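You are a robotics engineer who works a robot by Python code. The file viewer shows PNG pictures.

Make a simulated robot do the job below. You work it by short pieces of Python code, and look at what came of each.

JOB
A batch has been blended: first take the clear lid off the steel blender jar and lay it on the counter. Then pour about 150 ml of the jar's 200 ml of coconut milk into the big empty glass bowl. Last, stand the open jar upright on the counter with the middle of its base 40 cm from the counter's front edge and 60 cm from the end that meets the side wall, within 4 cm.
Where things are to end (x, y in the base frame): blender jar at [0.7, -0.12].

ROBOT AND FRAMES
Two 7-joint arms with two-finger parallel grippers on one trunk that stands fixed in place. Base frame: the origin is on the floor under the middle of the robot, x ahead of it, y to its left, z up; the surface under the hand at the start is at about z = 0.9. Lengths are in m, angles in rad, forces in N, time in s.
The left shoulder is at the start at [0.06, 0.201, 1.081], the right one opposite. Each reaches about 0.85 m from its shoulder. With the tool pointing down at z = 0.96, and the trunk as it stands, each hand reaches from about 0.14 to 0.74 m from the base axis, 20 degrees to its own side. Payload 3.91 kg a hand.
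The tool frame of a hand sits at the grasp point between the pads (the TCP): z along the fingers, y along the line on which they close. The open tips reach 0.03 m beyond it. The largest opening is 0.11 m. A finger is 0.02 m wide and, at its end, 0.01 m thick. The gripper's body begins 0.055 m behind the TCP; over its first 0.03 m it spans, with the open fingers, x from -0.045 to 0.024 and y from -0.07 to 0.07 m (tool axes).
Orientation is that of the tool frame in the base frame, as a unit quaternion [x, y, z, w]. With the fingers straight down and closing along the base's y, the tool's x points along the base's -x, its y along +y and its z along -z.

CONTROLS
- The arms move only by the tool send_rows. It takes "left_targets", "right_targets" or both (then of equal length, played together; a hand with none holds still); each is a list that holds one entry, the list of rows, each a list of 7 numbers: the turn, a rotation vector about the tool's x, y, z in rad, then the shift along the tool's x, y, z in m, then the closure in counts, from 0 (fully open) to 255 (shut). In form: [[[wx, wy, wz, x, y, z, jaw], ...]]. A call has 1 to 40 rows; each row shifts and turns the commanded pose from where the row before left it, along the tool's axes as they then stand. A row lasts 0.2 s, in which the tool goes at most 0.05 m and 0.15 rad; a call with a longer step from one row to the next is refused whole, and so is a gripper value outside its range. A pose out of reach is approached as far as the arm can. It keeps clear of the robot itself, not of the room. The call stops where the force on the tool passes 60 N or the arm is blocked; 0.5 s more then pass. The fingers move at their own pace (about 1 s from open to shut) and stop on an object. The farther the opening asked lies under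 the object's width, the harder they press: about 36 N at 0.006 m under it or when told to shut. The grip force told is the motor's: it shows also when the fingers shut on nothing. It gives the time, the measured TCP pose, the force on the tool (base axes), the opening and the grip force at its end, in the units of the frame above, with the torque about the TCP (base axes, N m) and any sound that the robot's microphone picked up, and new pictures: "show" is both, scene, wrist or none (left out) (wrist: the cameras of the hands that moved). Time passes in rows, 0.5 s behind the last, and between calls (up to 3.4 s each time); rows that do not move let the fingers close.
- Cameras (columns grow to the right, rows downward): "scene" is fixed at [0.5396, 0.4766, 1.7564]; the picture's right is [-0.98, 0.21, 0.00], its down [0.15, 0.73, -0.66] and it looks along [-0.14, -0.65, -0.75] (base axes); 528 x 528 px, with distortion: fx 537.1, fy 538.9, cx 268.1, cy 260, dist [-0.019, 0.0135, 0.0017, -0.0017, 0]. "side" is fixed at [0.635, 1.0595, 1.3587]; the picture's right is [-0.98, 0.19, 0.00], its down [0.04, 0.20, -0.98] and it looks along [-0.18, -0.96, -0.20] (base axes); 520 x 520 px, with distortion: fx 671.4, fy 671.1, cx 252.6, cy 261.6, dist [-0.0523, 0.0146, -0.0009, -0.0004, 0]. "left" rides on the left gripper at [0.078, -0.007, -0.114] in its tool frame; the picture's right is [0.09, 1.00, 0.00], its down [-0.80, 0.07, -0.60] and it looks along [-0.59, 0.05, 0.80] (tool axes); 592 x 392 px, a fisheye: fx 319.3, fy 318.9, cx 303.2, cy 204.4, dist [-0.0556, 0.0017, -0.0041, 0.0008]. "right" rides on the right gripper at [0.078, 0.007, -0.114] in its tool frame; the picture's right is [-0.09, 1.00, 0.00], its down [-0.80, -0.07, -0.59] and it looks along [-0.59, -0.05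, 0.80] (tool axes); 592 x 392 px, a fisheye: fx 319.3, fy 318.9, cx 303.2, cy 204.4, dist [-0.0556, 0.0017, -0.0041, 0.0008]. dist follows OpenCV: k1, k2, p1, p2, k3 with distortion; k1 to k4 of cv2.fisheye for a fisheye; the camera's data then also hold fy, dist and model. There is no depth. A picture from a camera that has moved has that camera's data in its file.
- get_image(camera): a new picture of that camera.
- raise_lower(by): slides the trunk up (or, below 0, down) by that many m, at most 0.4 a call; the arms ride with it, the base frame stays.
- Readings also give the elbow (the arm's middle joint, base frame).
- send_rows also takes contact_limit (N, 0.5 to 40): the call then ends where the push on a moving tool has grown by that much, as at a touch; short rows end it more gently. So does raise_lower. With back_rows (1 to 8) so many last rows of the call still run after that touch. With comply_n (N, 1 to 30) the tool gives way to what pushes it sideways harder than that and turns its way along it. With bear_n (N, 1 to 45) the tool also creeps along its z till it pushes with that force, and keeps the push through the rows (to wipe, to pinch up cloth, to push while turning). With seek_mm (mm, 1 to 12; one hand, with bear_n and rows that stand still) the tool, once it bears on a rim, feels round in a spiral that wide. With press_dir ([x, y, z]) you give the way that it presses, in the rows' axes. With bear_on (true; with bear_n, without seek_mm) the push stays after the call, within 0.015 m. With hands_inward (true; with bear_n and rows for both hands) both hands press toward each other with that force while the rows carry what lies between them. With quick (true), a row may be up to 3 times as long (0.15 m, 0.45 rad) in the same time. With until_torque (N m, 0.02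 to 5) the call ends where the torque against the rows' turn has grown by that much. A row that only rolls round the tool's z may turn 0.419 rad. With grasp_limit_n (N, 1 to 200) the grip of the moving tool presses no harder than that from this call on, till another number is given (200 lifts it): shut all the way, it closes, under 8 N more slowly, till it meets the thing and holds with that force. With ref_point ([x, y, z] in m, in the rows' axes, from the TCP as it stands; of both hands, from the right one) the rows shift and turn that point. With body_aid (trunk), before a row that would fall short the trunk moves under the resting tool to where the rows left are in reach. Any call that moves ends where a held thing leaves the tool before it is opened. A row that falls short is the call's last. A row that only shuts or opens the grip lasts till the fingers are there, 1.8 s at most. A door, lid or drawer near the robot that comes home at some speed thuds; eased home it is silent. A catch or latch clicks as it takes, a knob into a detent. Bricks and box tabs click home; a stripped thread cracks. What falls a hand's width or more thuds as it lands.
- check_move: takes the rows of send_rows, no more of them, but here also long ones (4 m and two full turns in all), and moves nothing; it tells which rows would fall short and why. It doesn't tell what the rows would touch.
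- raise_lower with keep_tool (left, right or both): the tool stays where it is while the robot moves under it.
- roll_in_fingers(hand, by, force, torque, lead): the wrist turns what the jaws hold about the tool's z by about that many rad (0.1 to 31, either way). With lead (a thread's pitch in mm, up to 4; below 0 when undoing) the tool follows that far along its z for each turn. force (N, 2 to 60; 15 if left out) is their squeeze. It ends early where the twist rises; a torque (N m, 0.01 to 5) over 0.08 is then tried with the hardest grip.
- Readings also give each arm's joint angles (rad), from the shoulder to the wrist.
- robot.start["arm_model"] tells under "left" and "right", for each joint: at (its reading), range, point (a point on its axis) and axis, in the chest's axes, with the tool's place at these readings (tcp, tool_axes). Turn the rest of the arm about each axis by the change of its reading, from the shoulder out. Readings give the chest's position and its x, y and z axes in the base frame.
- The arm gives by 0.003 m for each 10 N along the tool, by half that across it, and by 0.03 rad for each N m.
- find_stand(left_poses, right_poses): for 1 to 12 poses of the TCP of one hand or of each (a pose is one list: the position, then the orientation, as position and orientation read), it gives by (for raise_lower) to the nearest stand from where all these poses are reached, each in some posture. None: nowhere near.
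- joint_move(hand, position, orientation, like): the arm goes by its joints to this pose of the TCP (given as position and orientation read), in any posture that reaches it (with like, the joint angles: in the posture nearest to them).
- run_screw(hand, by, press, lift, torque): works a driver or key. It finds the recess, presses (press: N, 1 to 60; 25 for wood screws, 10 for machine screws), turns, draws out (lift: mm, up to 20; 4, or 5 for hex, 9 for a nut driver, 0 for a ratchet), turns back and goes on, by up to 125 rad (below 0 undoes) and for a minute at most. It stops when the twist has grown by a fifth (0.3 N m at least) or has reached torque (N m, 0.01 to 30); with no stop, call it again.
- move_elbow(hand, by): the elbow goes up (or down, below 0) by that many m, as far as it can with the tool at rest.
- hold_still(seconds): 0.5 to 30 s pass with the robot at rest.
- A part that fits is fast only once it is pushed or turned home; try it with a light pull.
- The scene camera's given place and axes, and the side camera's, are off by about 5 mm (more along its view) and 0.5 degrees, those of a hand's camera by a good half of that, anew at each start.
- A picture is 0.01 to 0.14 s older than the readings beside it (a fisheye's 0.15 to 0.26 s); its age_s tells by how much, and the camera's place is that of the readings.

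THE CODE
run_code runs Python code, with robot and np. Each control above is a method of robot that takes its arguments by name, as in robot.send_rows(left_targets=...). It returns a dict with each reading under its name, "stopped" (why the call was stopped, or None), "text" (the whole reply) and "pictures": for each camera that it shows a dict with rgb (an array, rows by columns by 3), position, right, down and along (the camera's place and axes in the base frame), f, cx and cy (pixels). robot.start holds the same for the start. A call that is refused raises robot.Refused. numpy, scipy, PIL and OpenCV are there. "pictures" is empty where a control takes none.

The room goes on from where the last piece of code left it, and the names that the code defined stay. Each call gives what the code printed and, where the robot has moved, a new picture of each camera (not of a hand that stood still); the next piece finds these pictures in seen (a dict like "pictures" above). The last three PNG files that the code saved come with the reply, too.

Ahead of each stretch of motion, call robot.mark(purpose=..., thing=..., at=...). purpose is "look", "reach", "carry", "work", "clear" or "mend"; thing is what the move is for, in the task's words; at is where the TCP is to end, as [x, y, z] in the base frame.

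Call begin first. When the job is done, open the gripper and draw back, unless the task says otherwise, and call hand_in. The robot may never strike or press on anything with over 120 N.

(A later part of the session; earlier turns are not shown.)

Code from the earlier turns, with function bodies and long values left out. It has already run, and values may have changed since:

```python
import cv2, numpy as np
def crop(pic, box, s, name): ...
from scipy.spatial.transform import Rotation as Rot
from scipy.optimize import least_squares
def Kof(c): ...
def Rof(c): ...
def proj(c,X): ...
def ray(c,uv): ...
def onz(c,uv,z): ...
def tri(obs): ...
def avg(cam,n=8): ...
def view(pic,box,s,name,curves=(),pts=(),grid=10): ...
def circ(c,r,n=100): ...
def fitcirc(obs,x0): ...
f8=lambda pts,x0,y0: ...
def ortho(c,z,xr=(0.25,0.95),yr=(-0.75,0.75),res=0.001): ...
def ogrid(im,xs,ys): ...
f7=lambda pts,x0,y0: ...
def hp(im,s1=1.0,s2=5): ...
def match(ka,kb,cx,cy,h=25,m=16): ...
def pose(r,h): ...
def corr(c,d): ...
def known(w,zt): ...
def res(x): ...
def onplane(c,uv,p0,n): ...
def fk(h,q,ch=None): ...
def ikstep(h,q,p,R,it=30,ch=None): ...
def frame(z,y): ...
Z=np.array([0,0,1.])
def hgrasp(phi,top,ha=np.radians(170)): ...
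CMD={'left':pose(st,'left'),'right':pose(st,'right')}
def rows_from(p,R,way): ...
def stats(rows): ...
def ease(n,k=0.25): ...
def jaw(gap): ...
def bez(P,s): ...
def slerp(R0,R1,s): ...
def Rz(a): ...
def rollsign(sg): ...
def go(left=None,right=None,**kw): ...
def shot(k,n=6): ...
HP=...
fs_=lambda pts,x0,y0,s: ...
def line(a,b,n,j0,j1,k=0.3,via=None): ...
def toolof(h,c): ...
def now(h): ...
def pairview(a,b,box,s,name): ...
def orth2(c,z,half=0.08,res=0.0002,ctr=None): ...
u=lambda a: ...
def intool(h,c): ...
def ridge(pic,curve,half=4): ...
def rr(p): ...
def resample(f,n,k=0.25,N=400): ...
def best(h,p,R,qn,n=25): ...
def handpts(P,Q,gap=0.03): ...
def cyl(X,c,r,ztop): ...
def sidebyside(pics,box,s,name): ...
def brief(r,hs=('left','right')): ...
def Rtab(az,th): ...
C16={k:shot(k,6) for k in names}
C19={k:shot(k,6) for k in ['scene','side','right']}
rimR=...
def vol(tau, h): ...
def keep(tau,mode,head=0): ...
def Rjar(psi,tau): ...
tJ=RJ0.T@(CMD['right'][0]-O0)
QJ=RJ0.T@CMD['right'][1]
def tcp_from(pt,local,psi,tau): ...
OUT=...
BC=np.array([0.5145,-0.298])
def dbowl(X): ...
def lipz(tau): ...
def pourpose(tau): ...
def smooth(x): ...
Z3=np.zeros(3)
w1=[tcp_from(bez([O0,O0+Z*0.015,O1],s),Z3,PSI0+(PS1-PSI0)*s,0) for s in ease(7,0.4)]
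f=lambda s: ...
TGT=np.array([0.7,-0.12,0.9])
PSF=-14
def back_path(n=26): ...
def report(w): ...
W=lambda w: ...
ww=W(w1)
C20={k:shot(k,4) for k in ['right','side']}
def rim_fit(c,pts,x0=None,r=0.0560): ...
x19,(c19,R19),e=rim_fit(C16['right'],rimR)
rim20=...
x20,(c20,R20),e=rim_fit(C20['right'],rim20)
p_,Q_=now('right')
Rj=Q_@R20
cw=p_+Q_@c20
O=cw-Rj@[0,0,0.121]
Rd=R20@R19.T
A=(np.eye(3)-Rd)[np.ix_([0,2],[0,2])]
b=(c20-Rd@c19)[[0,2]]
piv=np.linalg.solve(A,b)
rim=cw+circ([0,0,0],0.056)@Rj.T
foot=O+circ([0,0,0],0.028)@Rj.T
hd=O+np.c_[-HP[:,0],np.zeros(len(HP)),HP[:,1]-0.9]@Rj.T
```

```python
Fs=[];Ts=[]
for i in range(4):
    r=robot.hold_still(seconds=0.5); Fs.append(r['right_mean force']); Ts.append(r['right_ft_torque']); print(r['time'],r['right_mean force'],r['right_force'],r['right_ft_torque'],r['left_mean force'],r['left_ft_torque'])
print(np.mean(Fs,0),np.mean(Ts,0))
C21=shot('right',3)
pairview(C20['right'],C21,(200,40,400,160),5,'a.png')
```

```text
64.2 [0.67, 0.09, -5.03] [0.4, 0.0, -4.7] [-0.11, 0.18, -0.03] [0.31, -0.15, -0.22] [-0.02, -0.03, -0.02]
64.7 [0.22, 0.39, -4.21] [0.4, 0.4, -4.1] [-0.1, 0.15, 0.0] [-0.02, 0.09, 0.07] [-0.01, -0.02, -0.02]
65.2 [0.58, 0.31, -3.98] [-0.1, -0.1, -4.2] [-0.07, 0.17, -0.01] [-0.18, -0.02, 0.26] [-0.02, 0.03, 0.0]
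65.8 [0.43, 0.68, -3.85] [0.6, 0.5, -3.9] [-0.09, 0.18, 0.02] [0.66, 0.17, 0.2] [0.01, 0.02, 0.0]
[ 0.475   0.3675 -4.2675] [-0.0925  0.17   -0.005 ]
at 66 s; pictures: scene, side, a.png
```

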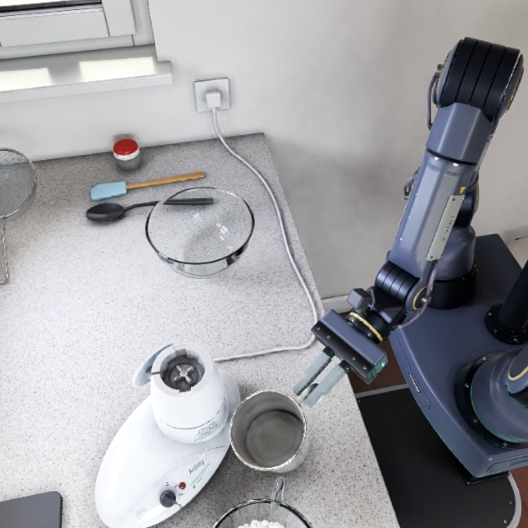

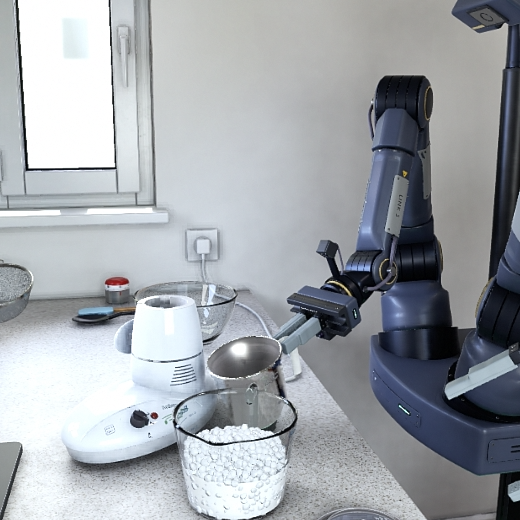

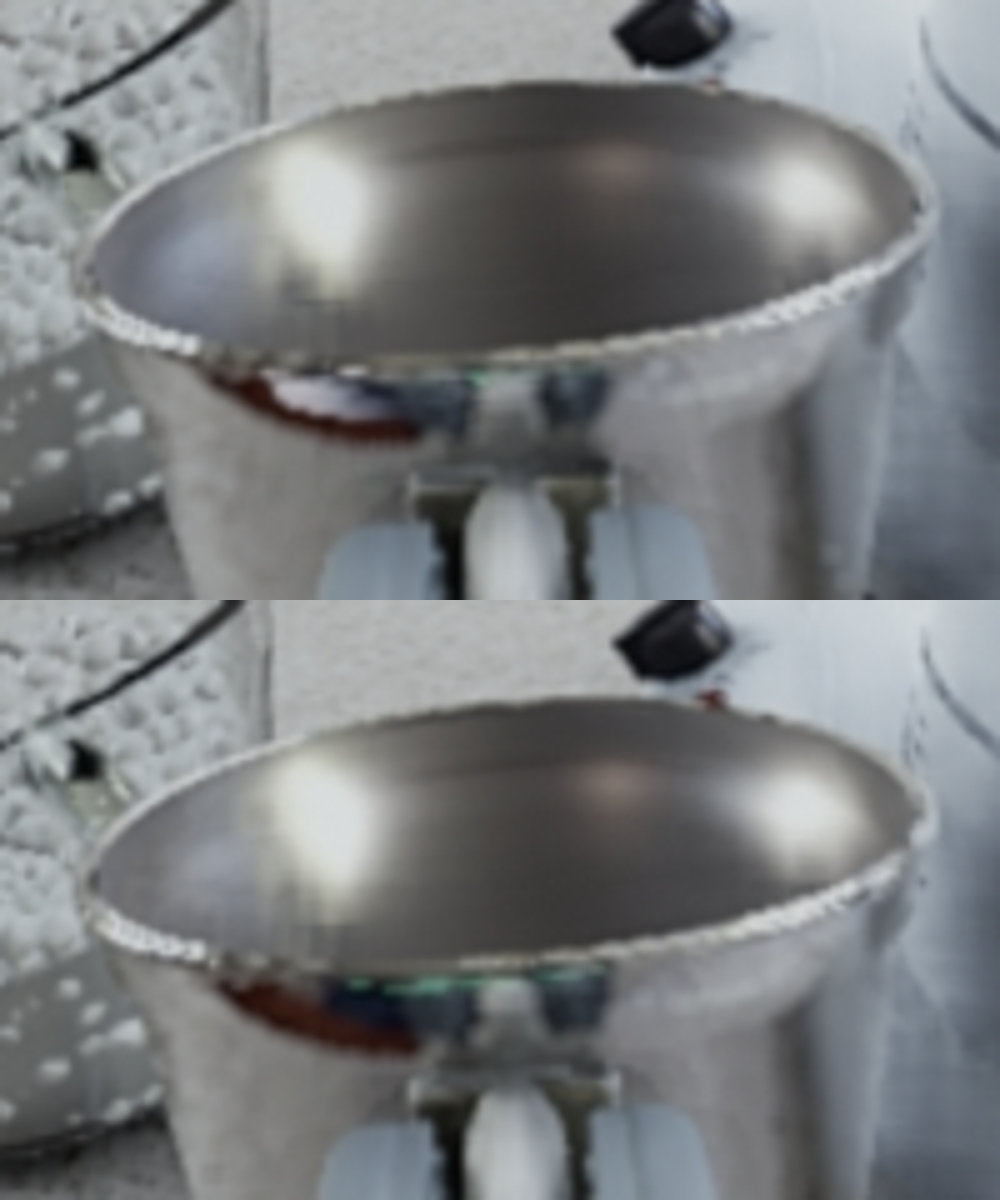

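```python
def auto_rim(c,x0,h='right',r=0.0560,half=5):
    # strongest edge along the normals of the predicted rim, far half and sides
    pass
C22={k:shot(k,5) for k in ['right','scene']}
view(C22['right'],(205,45,395,150),6,'a.png')
view(C22['scene'],(210,360,350,500),7,'b.png')
print(now('right')[0].round(4))
```

```text
[0.3911 0.1055 1.034 ]
at 66 s; pictures: a.png, b.png
```

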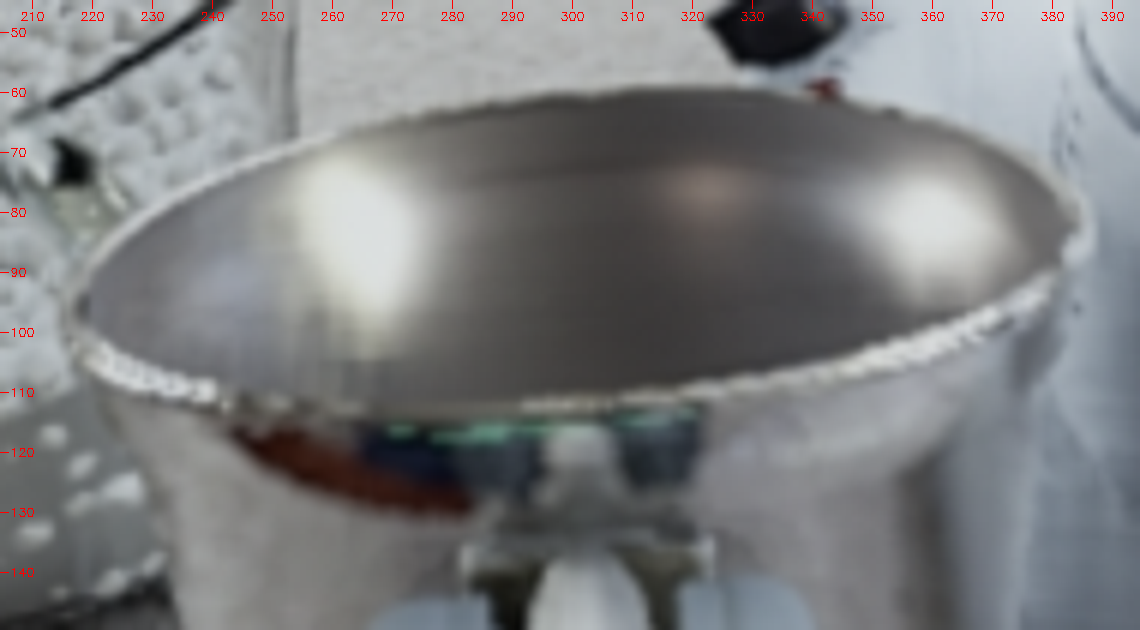

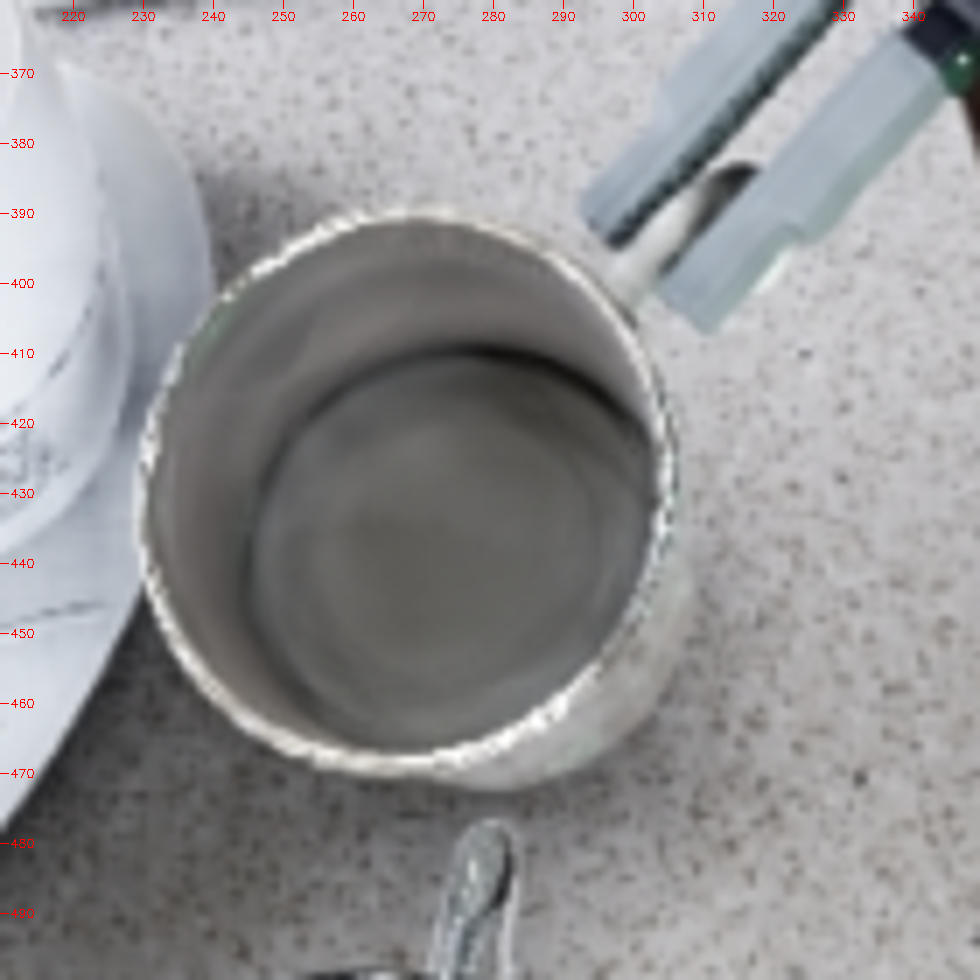

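```python
p0,Q0=CMD['right']; PS=31.0
fu=lambda th:np.array([-0.1077*np.cos(th)+0.0945*np.sin(th),0.1077*np.sin(th)+0.0945*np.cos(th)])
th0=np.radians(18.0); wR=[]
for s_ in ease(8,0.35):
    d=fu(th0*(1-s_))-fu(th0); wR.append((p0+u(PS)*d[0]+Z*d[1]*(0.029/(fu(th0)[1]-fu(0)[1])),Q0,255))
pb_=wR[-1][0]; print(pb_.round(4))
ON=pb_+u(PS)*0.0907; ON[2]=0.9; print('new jar centre',ON.round(4))
PH2=np.radians(47)
QJ2=frame([np.cos(PH2),0,-np.sin(PH2)],[0,-1,0]); tJ2=np.array([-0.0738,0,0.0711])
RN=Rjar(PS,0); pPre=ON+RN@(tJ2+[-0.006,0,0]); QPre=RN@QJ2
wR+=[(pb_,Q0,255),(pb_,Q0,jaw(0.028)),(pb_,Q0,jaw(0.028)),(pb_,Q0,jaw(0.028))]
wR+=line((pb_,Q0),(pPre,QPre),8,jaw(0.028),jaw(0.028),via=(pb_+pPre)/2-u(PS)*0.004)
rr_=rows_from(p0,Q0,wR); print(stats(rr_))
ck=robot.check_move(right_targets=[rr_+rows_from(pPre,QPre,[(pPre+u(PS)*0.008,QPre,200)])])['text']; print(ck)
# test the rest of the job with the new grip
tJ_old,QJ_old=tJ,QJ; tJ,QJ=tJ2,QJ2
for PSI in (-60,-75,-90):
    LXY=np.r_[BC,0]+u(PSI)*0.008; Oe=pourpose(46)[2]
    ctrl=[ON,ON+Z*0.07,[0.43,0.02,1.0],[0.44,-0.08,1.045],Oe]; f=lambda s:bez(ctrl,s)
    t2=[tcp_from(f(s),Z3,PS+(PSI-PS)*e_,46*smooth((e_-0.4)/0.6)) for e_,s in zip(ease(10,0),resample(f,10,0))]
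    t3=[pourpose(t) for t in (55,65,75,60,46)]
    allw=[wR[7],wR[-1]]+W(t2+t3+back_path(12)+[tcp_from(TGT,Z3,PSF,0)])
    print(PSI,robot.check_move(right_targets=[rows_from(p0,Q0,allw)])['text'])
```

```text
[0.3619 0.0886 1.0052]
new jar centre [0.4397 0.1353 0.9   ]
(20, np.float64(0.075), np.float64(0.008))
every row is in reach
-60 every row is in reach
-75 every row is in reach
-90 every row is in reach
at 66 s; pictures: scene, side
```

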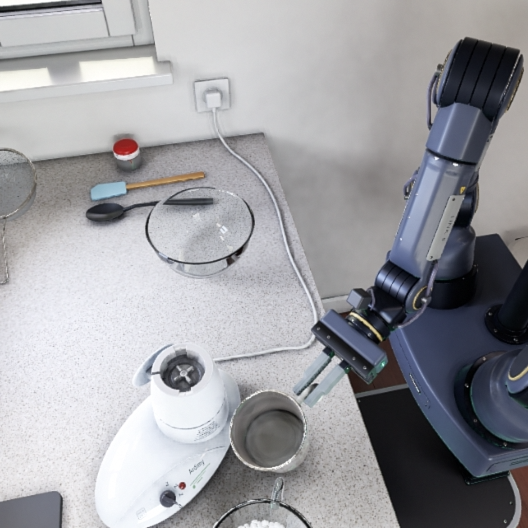

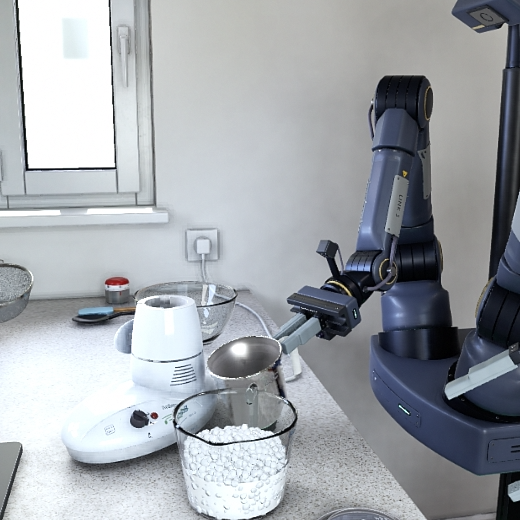

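```python
robot.mark(purpose='mend',thing='blender jar',at=[float(v) for v in pb_])
r=go(right=wR[:8])
C23={k:shot(k,4) for k in ['right','scene']}
pairview(C19['right'],C23['right'],(180,0,420,170),4,'a.png')
view(C23['scene'],(230,360,370,500),7,'b.png',[circ([*ON[:2],1.0209],0.056)])
```

```text
t 67.7 stopped None chest [0.0003, 0.0016, 1.0792]
left [0.2745 0.5118 1.0597] err mm [-0.5  1.8 -0.3] deg [-0.07 -0.3  -0.19] F [0.5, 0.1, 0.2] T [-0.04, 0.0, -0.02] gap 0.1095 grip 0.0 q [0.742, 0.209, -0.724, 1.754, 0.941, 1.501, -0.817]
right [0.361  0.0898 1.0076] err mm [-0.9  1.2  2.4] deg [ 0.47 -0.59 -0.11] F [-1.2, -1.6, 2.5] T [0.12, -0.29, -0.01] gap 0.0138 grip 35.4 q [-1.22, 0.792, -0.318, 2.414, -2.676, 0.977, -0.093]
[] []
at 68 s; pictures: scene, right, side, a.png, b.png
```

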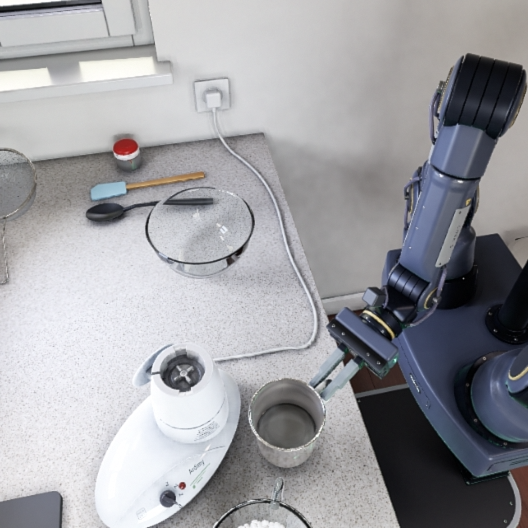

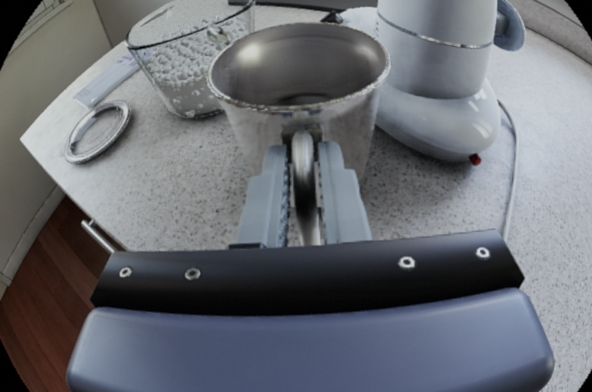

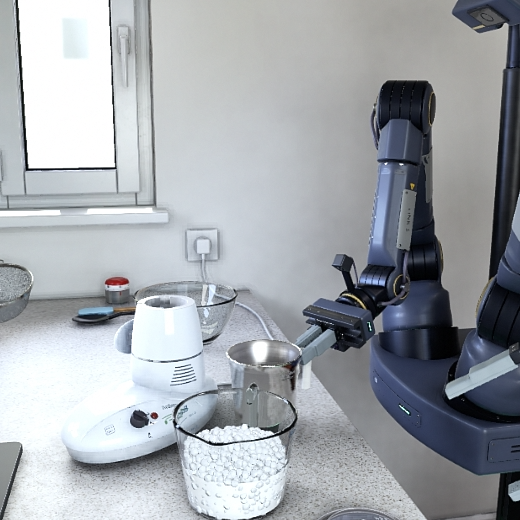

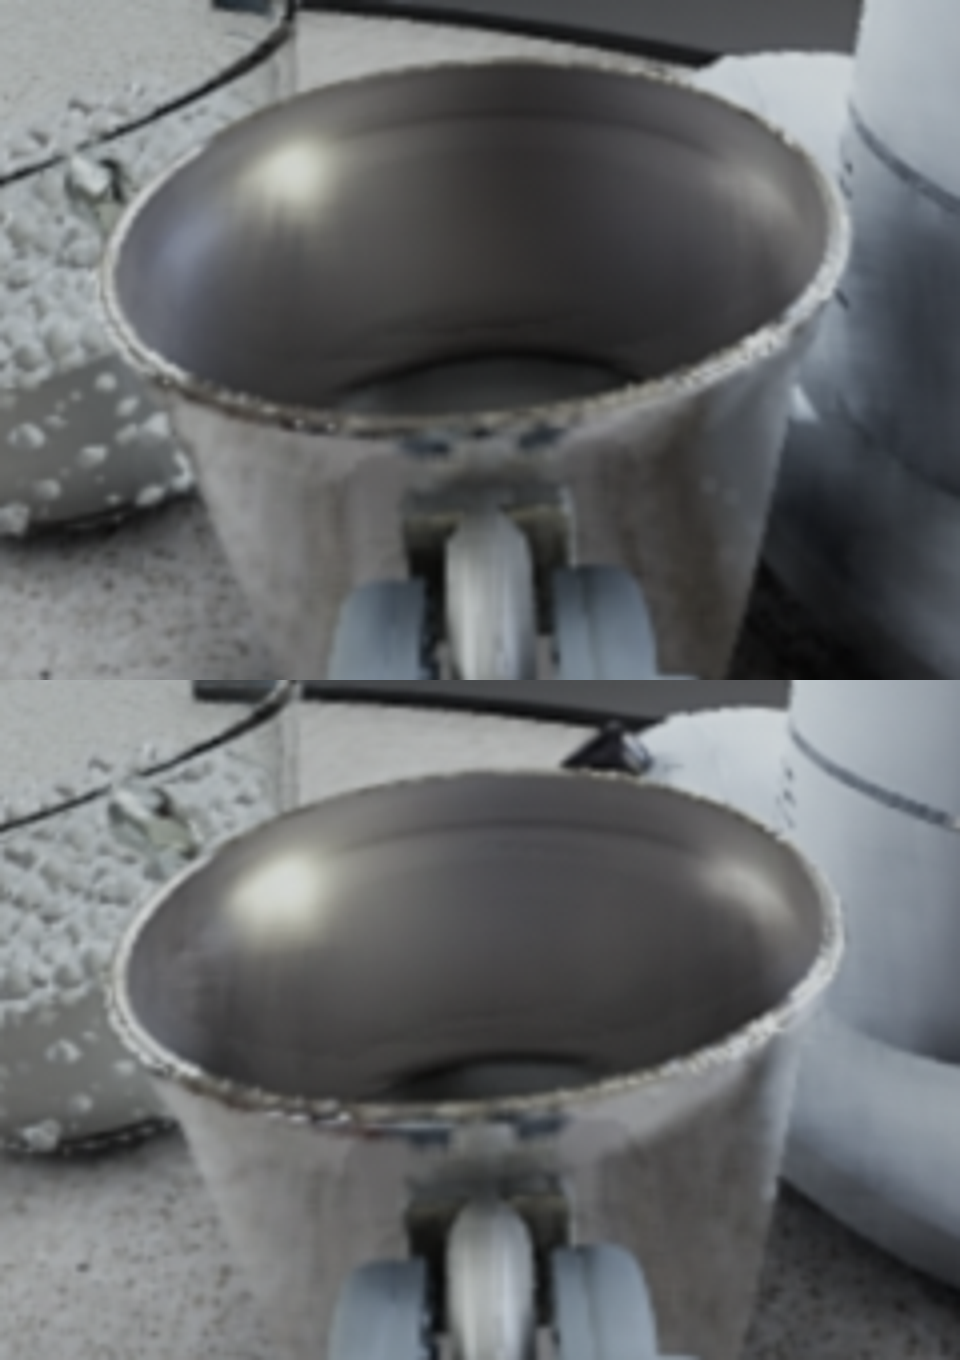

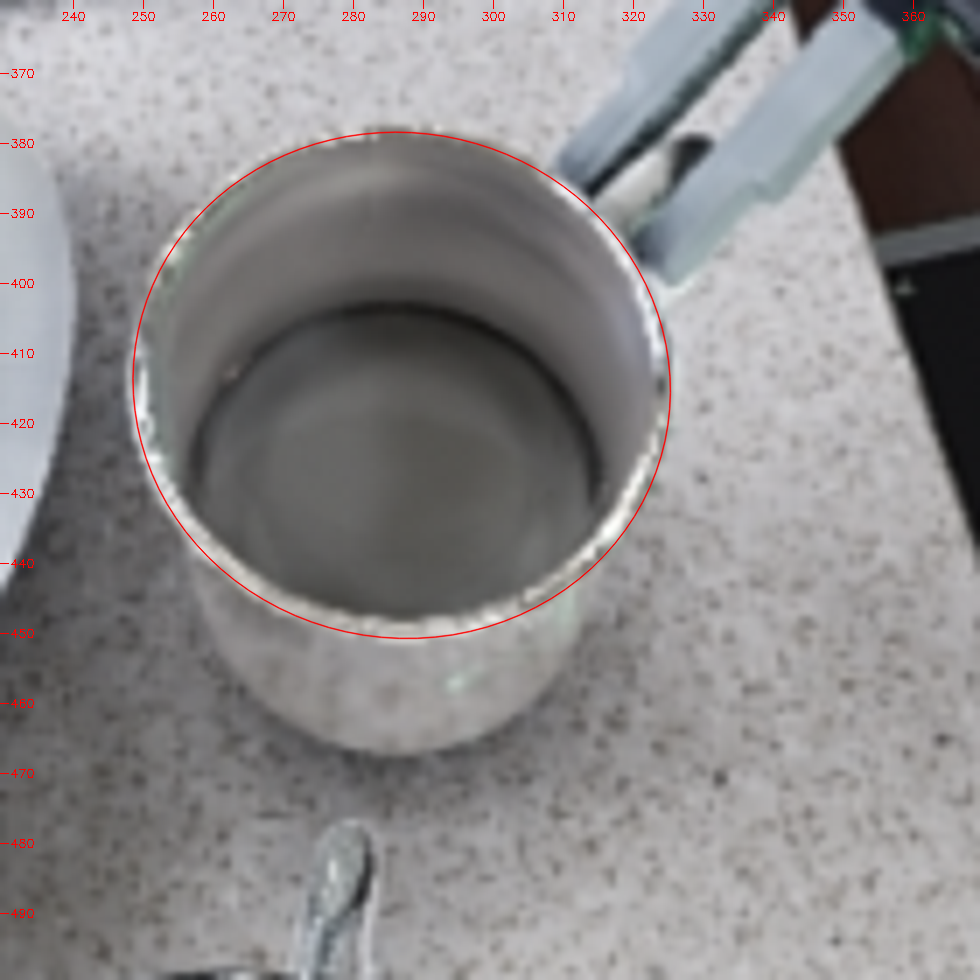

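```python
pPre=ON+RN@(tJ2+[-0.009,0,0])
wR=[(pb_,Q0,jaw(0.028))]*3+line((pb_,Q0),(pPre,QPre),8,jaw(0.028),jaw(0.028),via=(pb_+pPre)/2-u(PS)*0.004)
robot.mark(purpose='mend',thing='blender jar handle',at=[float(v) for v in pPre])
r=go(right=wR+[wR[-1]]*3)
C24={k:shot(k,5) for k in ['right','scene','side']}
print(now('right')[0].round(4))
view(C24['right'],(150,0,450,250),4,'a.png')
view(C24['scene'],(230,360,370,500),7,'b.png',[circ([*ON[:2],1.0209],0.056)])
view(C24['side'],(210,290,370,450),6,'c.png',[circ([*ON[:2],1.0209],0.056)])
```

```text
t 71.8 stopped None chest [0.0007, 0.0018, 1.0792]
left [0.2748 0.5119 1.0597] err mm [-0.2  1.9 -0.3] deg [-0.07 -0.3  -0.19] F [1.0, -0.1, -0.9] T [0.02, 0.01, -0.01] gap 0.1095 grip 0.2 q [0.742, 0.209, -0.724, 1.754, 0.939, 1.501, -0.817]
right [0.3675 0.0926 0.9709] err mm [-1.2 -0.  -0.2] deg [ 0.25  0.11 -0.34] F [0.5, -0.2, 0.8] T [-0.01, 0.01, 0.04] gap 0.0281 grip 0.0 q [-1.26, 0.73, -0.459, 2.213, -2.459, 0.246, -0.377]
[] [('left_mean force', [-0.21, 0.09, -0.09]), ('right_mean force', [0.07, 0.12, 0.26])]
[0.368  0.0917 0.9723]
at 72 s; pictures: scene, right, side, a.png, b.png, c.png
```

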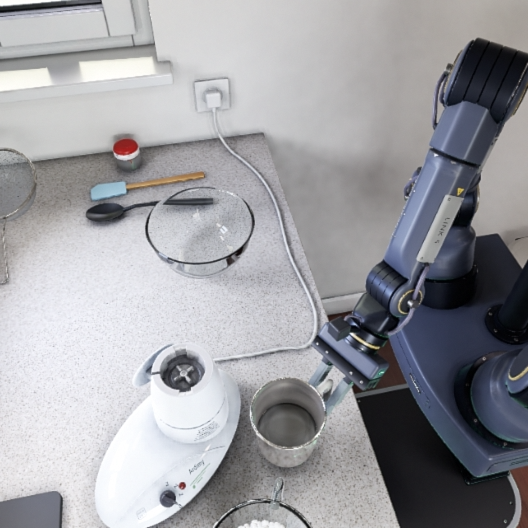

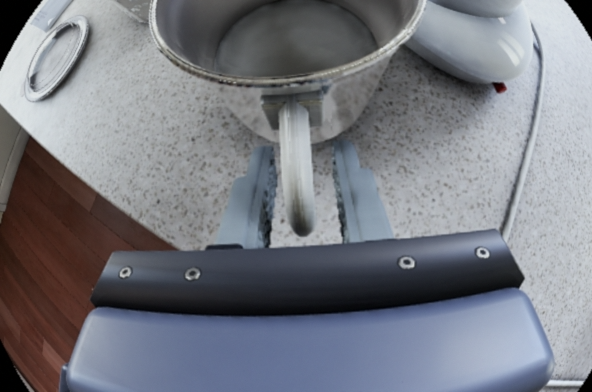

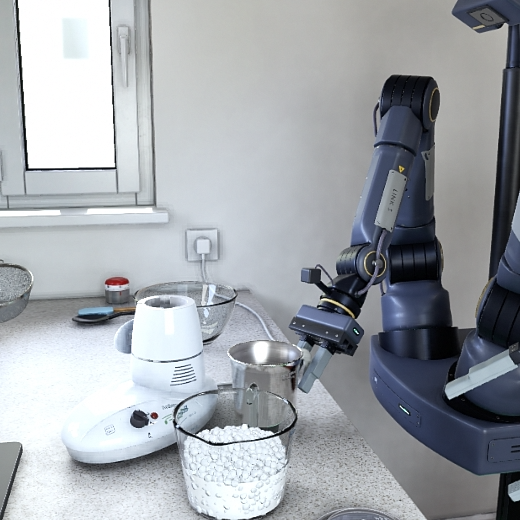

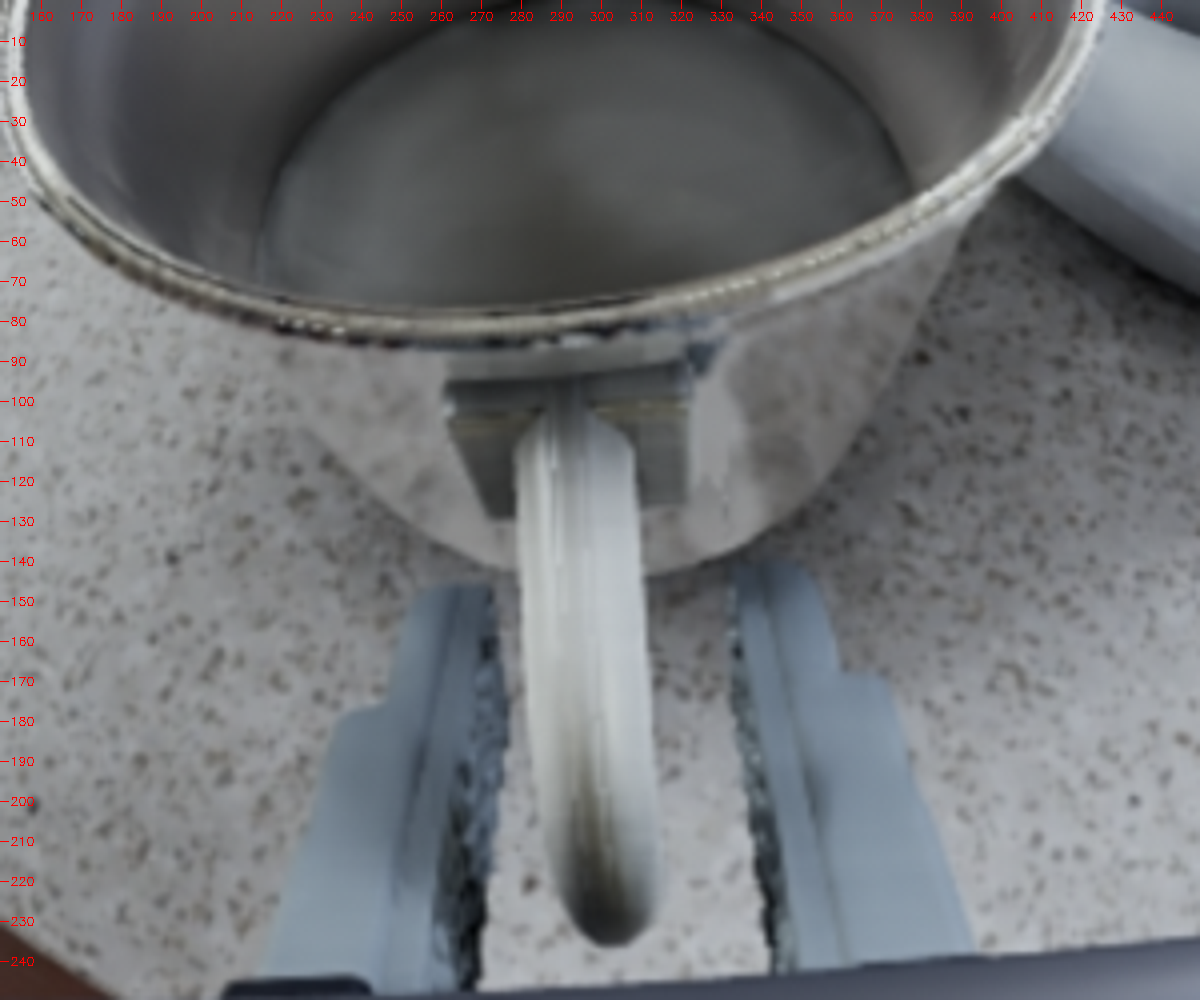

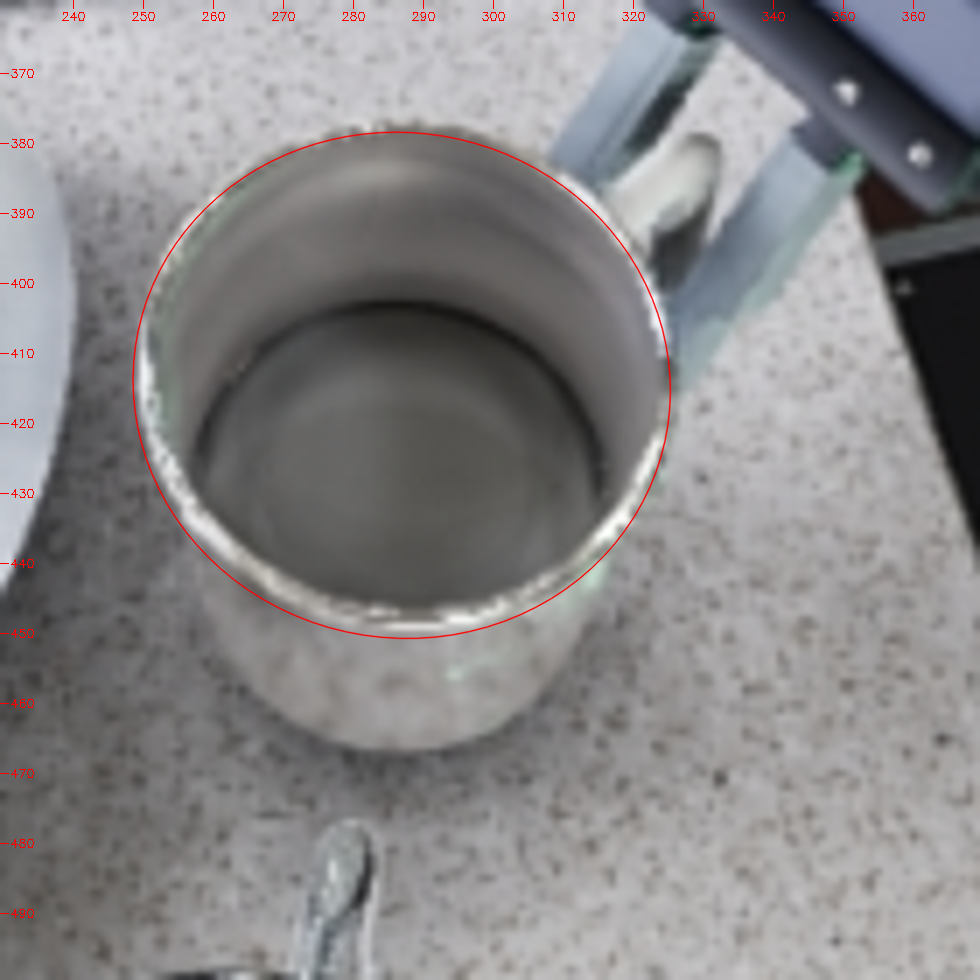

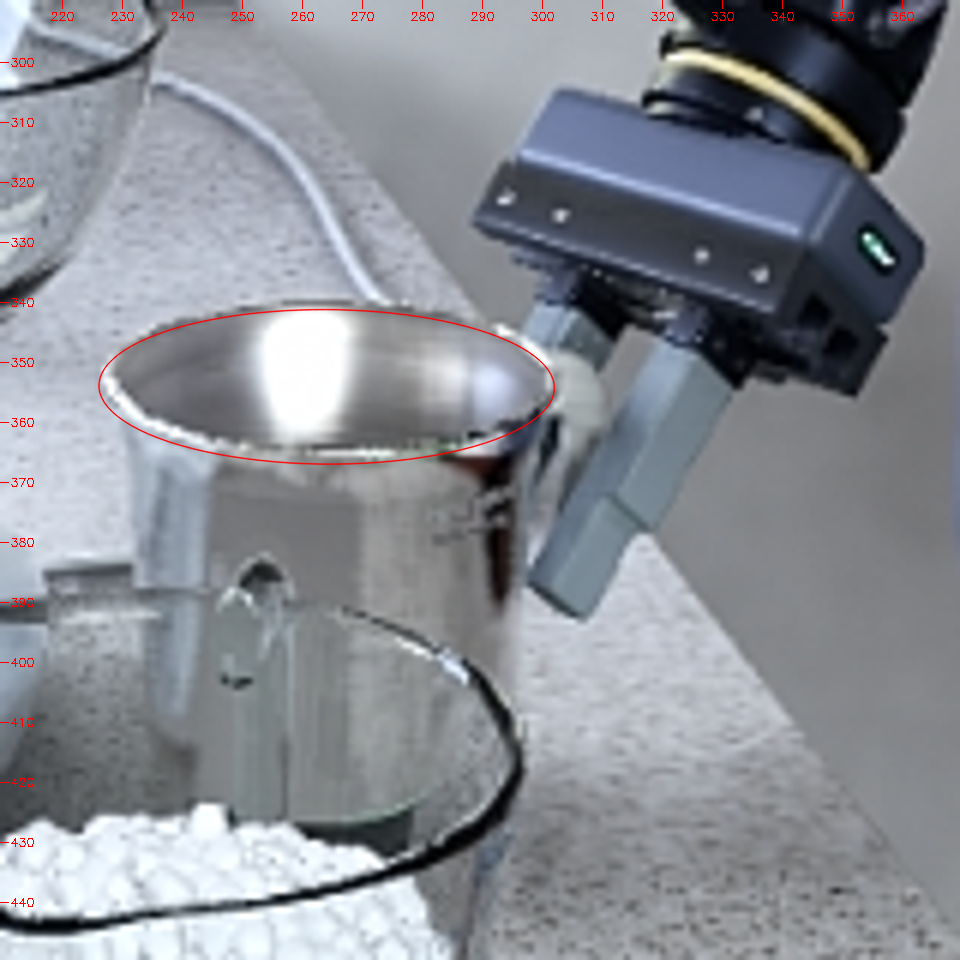

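```python
cT=intool('right',C24['right'])
rim24=fs_([(3,100),(25,185),(90,250),(190,305),(320,338),(470,347),(620,333),(760,300),(900,245),(1000,180),(1070,100),(1103,20)],150,0,4)
def jar_pts(t,Q=None): 
    Q=QJ if Q is None else Q
    return lambda X:(np.atleast_2d(X)-t)@Q   # jar -> tool
def rs2(p):
    X=onplane(cT,rim24,QJ.T@(np.array([0,0,0.1203])-p),QJ.T@Z); Y=X@QJ.T+p
    return np.r_[(np.linalg.norm(Y[:,:2],axis=1)-0.0563)*1000,(p[2]-0.0715)/0.001]
s=least_squares(rs2,tJ2+[-0.008,0,0],x_scale=0.001); print('TCP in jar frame',s.x.round(4),s.fun.round(1))
tn=s.x
for uv,z in [((293.8,125),0.101),((297,180),0.101),((301,215),0.096)]:
    X=onplane(cT,[uv],QJ.T@(np.array([0,0,z])-tn),QJ.T@Z)[0]; print('handle in tool',X.round(4))
```

```text
TCP in jar frame [-0.0821 -0.0006  0.072 ] [-0.9  0.1 -0.1  0.1  0.2  0.3  0.2 -0.  -0.1 -0.1 -0.3 -0.2  0.5]
handle in tool [ 0.0343 -0.0004 -0.0076]
handle in tool [ 0.0201 -0.0004 -0.0209]
handle in tool [ 0.0084 -0.0001 -0.0249]
at 72 s; pictures: none, as the robot has not moved
```

```python
p0,Q0=CMD['right']
robot.mark(purpose='mend',thing='blender jar handle',at=[float(v) for v in p0+u(PS)*0.0085])
ds=np.cumsum([0.002,0.002,0.002,0.001,0.001,0.001,0.001,0.001])
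r=go(right=[(p0+u(PS)*d+Q0@[0,-0.0003,0],Q0,jaw(0.02)) for d in ds],contact_limit=1.5)
a_now=(pose(r,'right')[0]-p0)@u(PS); b_now=(now('right')[0]-p0)@u(PS); print(a_now,b_now)
if r['stopped']:
    CMD['right']=(p0+u(PS)*((a_now+b_now)/2+0.0008),Q0)
p1=CMD['right'][0]
r=go(right=[(p1,Q0,255)]*4)
C25={k:shot(k,4) for k in ['right','side']}
view(C25['right'],(130,0,450,250),3,'a.png')
view(C25['side'],(210,290,370,450),6,'c.png')
```

```text
t 73.8 stopped stopped in row 7 (right hand): the force on the tool changed by as much as was asked; the commanded pose now lies on the row's line, as far along as the tool got chest [0.0007, 0.0018, 1.0792]
left [0.2748 0.5119 1.0597] err mm [-0.2  1.9 -0.3] deg [-0.07 -0.3  -0.19] F [0.1, 0.2, 0.4] T [0.01, 0.02, -0.02] gap 0.1095 grip 0.1 q [0.742, 0.209, -0.724, 1.754, 0.939, 1.501, -0.817]
right [0.3733 0.0966 0.9733] err mm [0. 0. 0.] deg [0. 0. 0.] F [0.0, -0.4, 0.6] T [-0.02, 0.02, 0.01] gap 0.0196 grip 0.0 q [-1.26, 0.742, -0.468, 2.189, -2.449, 0.227, -0.387]
[] []
0.005965331563554036 0.006663181158760034
t 75.1 stopped None chest [0.0007, 0.0018, 1.0792]
left [0.2748 0.5119 1.0597] err mm [-0.2  1.9 -0.3] deg [-0.07 -0.3  -0.19] F [-0.6, 0.0, 0.3] T [0.01, 0.01, 0.02] gap 0.1095 grip 0.0 q [0.742, 0.209, -0.724, 1.754, 0.939, 1.501, -0.817]
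right [0.3748 0.0969 0.9731] err mm [-0.   0.6  2. ] deg [ 0.13  0.23 -0.15] F [-0.5, 0.2, -0.2] T [0.04, -0.05, 0.04] gap 0.0139 grip 35.7 q [-1.257, 0.744, -0.466, 2.187, -2.45, 0.227, -0.387]
[] [('left_mean force', [0.11, -0.19, -0.16]), ('right_mean force', [-0.13, 0.0, -0.12])]
at 75 s; pictures: scene, right, side, a.png, c.png
```

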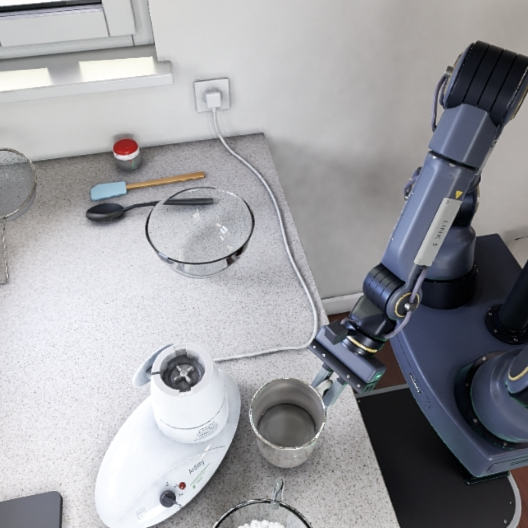

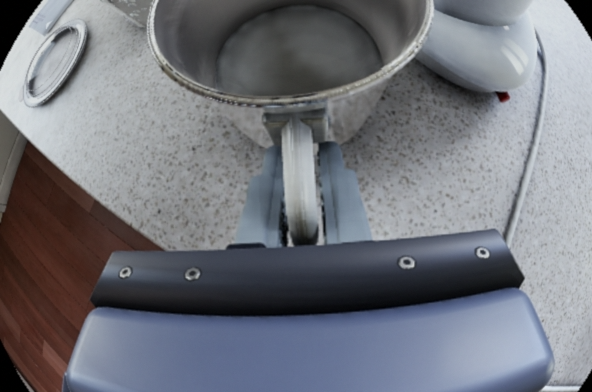

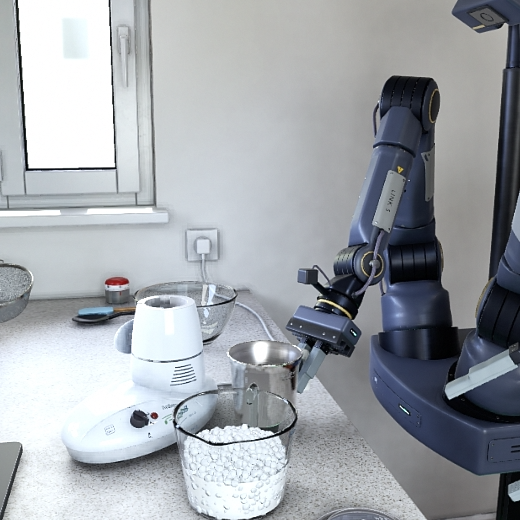

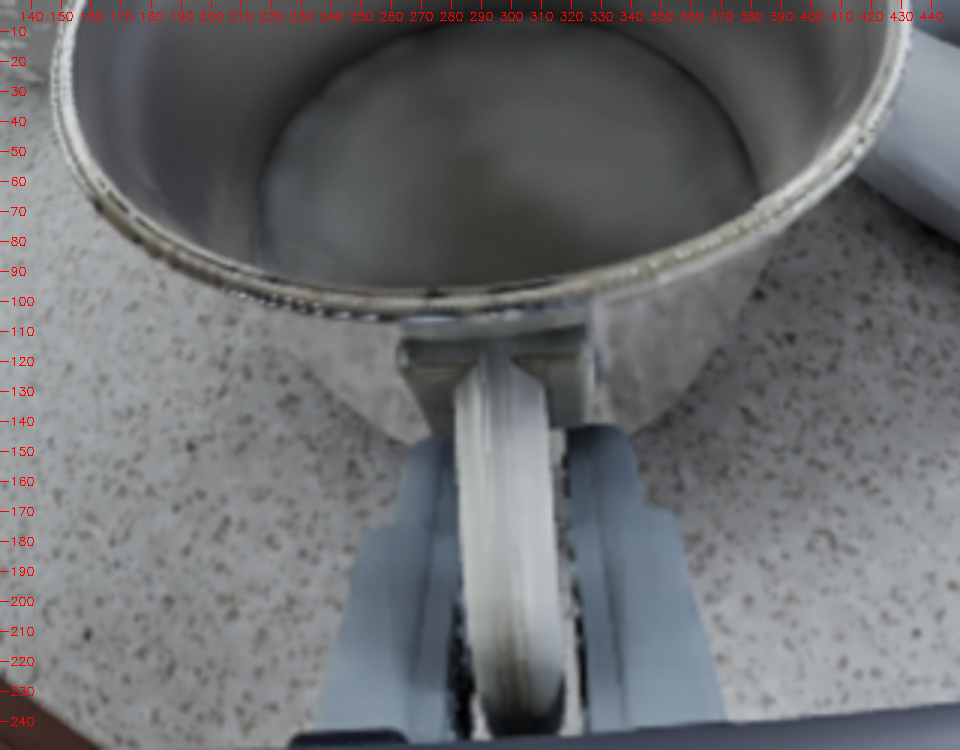

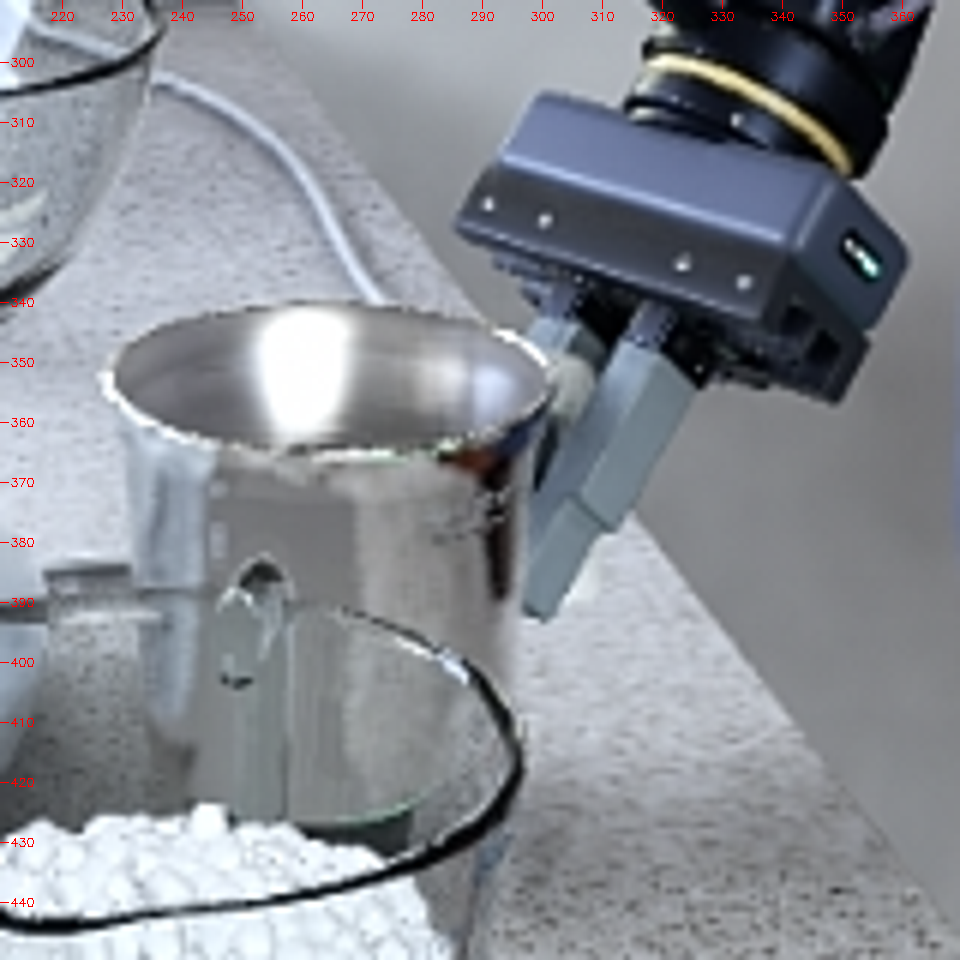

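```python
cT=intool('right',C25['right'])
rim24=fs_([(52,70),(65,160),(130,240),(230,296),(380,322),(500,315),(640,285),(770,228),(870,150),(912,50)],130,0,3)
s=least_squares(rs2,tJ2,x_scale=0.001); print('TCP in jar frame',s.x.round(4),s.fun.round(1))
tJ=np.array([s.x[0],0,s.x[2]])
p0,Q0=CMD['right']; CMD['right']=(p0+Z*0.001,Q0); p0=CMD['right'][0]
ON=p0-RN@tJ; print(ON.round(4))
O1=ON+np.array([0,-0.003,0.03]); PS1=28
w1=[tcp_from(bez([ON,ON+Z*0.015,O1],s_),Z3,PS+(PS1-PS)*s_,0) for s_ in ease(7,0.4)]
robot.mark(purpose='carry',thing='blender jar',at=[float(v) for v in w1[-1][0]])
ww=W(w1); r=go(right=ww+[ww[-1]]*5)
C26={k:shot(k,4) for k in ['right','side']}
pairview(C25['right'],C26['right'],(130,0,450,160),3,'a.png')
view(C26['side'],(210,270,370,430),6,'c.png')
```

```text
TCP in jar frame [-0.0749  0.0003  0.0718] [-0.4 -0.1 -0.1  0.4  0.4 -0.  -0.3 -0.4  0.1 -0.1  0.3]
[0.4391 0.1349 0.9003]
t 77.6 stopped None chest [0.0009, 0.002, 1.0792]
left [0.275  0.5119 1.0597] err mm [ 0.   1.9 -0.3] deg [-0.07 -0.3  -0.19] F [-0.1, 0.2, -0.4] T [0.01, 0.0, 0.0] gap 0.1095 grip 0.0 q [0.742, 0.209, -0.724, 1.754, 0.939, 1.501, -0.817]
right [0.3716 0.0968 1.0012] err mm [-1.3  0.1 -0.9] deg [ 0.11  0.52 -0.18] F [0.7, -0.5, -6.2] T [-0.18, 0.33, 0.02] gap 0.014 grip 35.8 q [-1.508, 0.75, -0.728, 2.161, -2.292, 0.051, -0.428]
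[] [('left_mean force', [0.02, 0.0, -0.03]), ('right_mean force', [-0.14, -0.06, -5.79])]
at 78 s; pictures: scene, right, side, a.png, c.png
```

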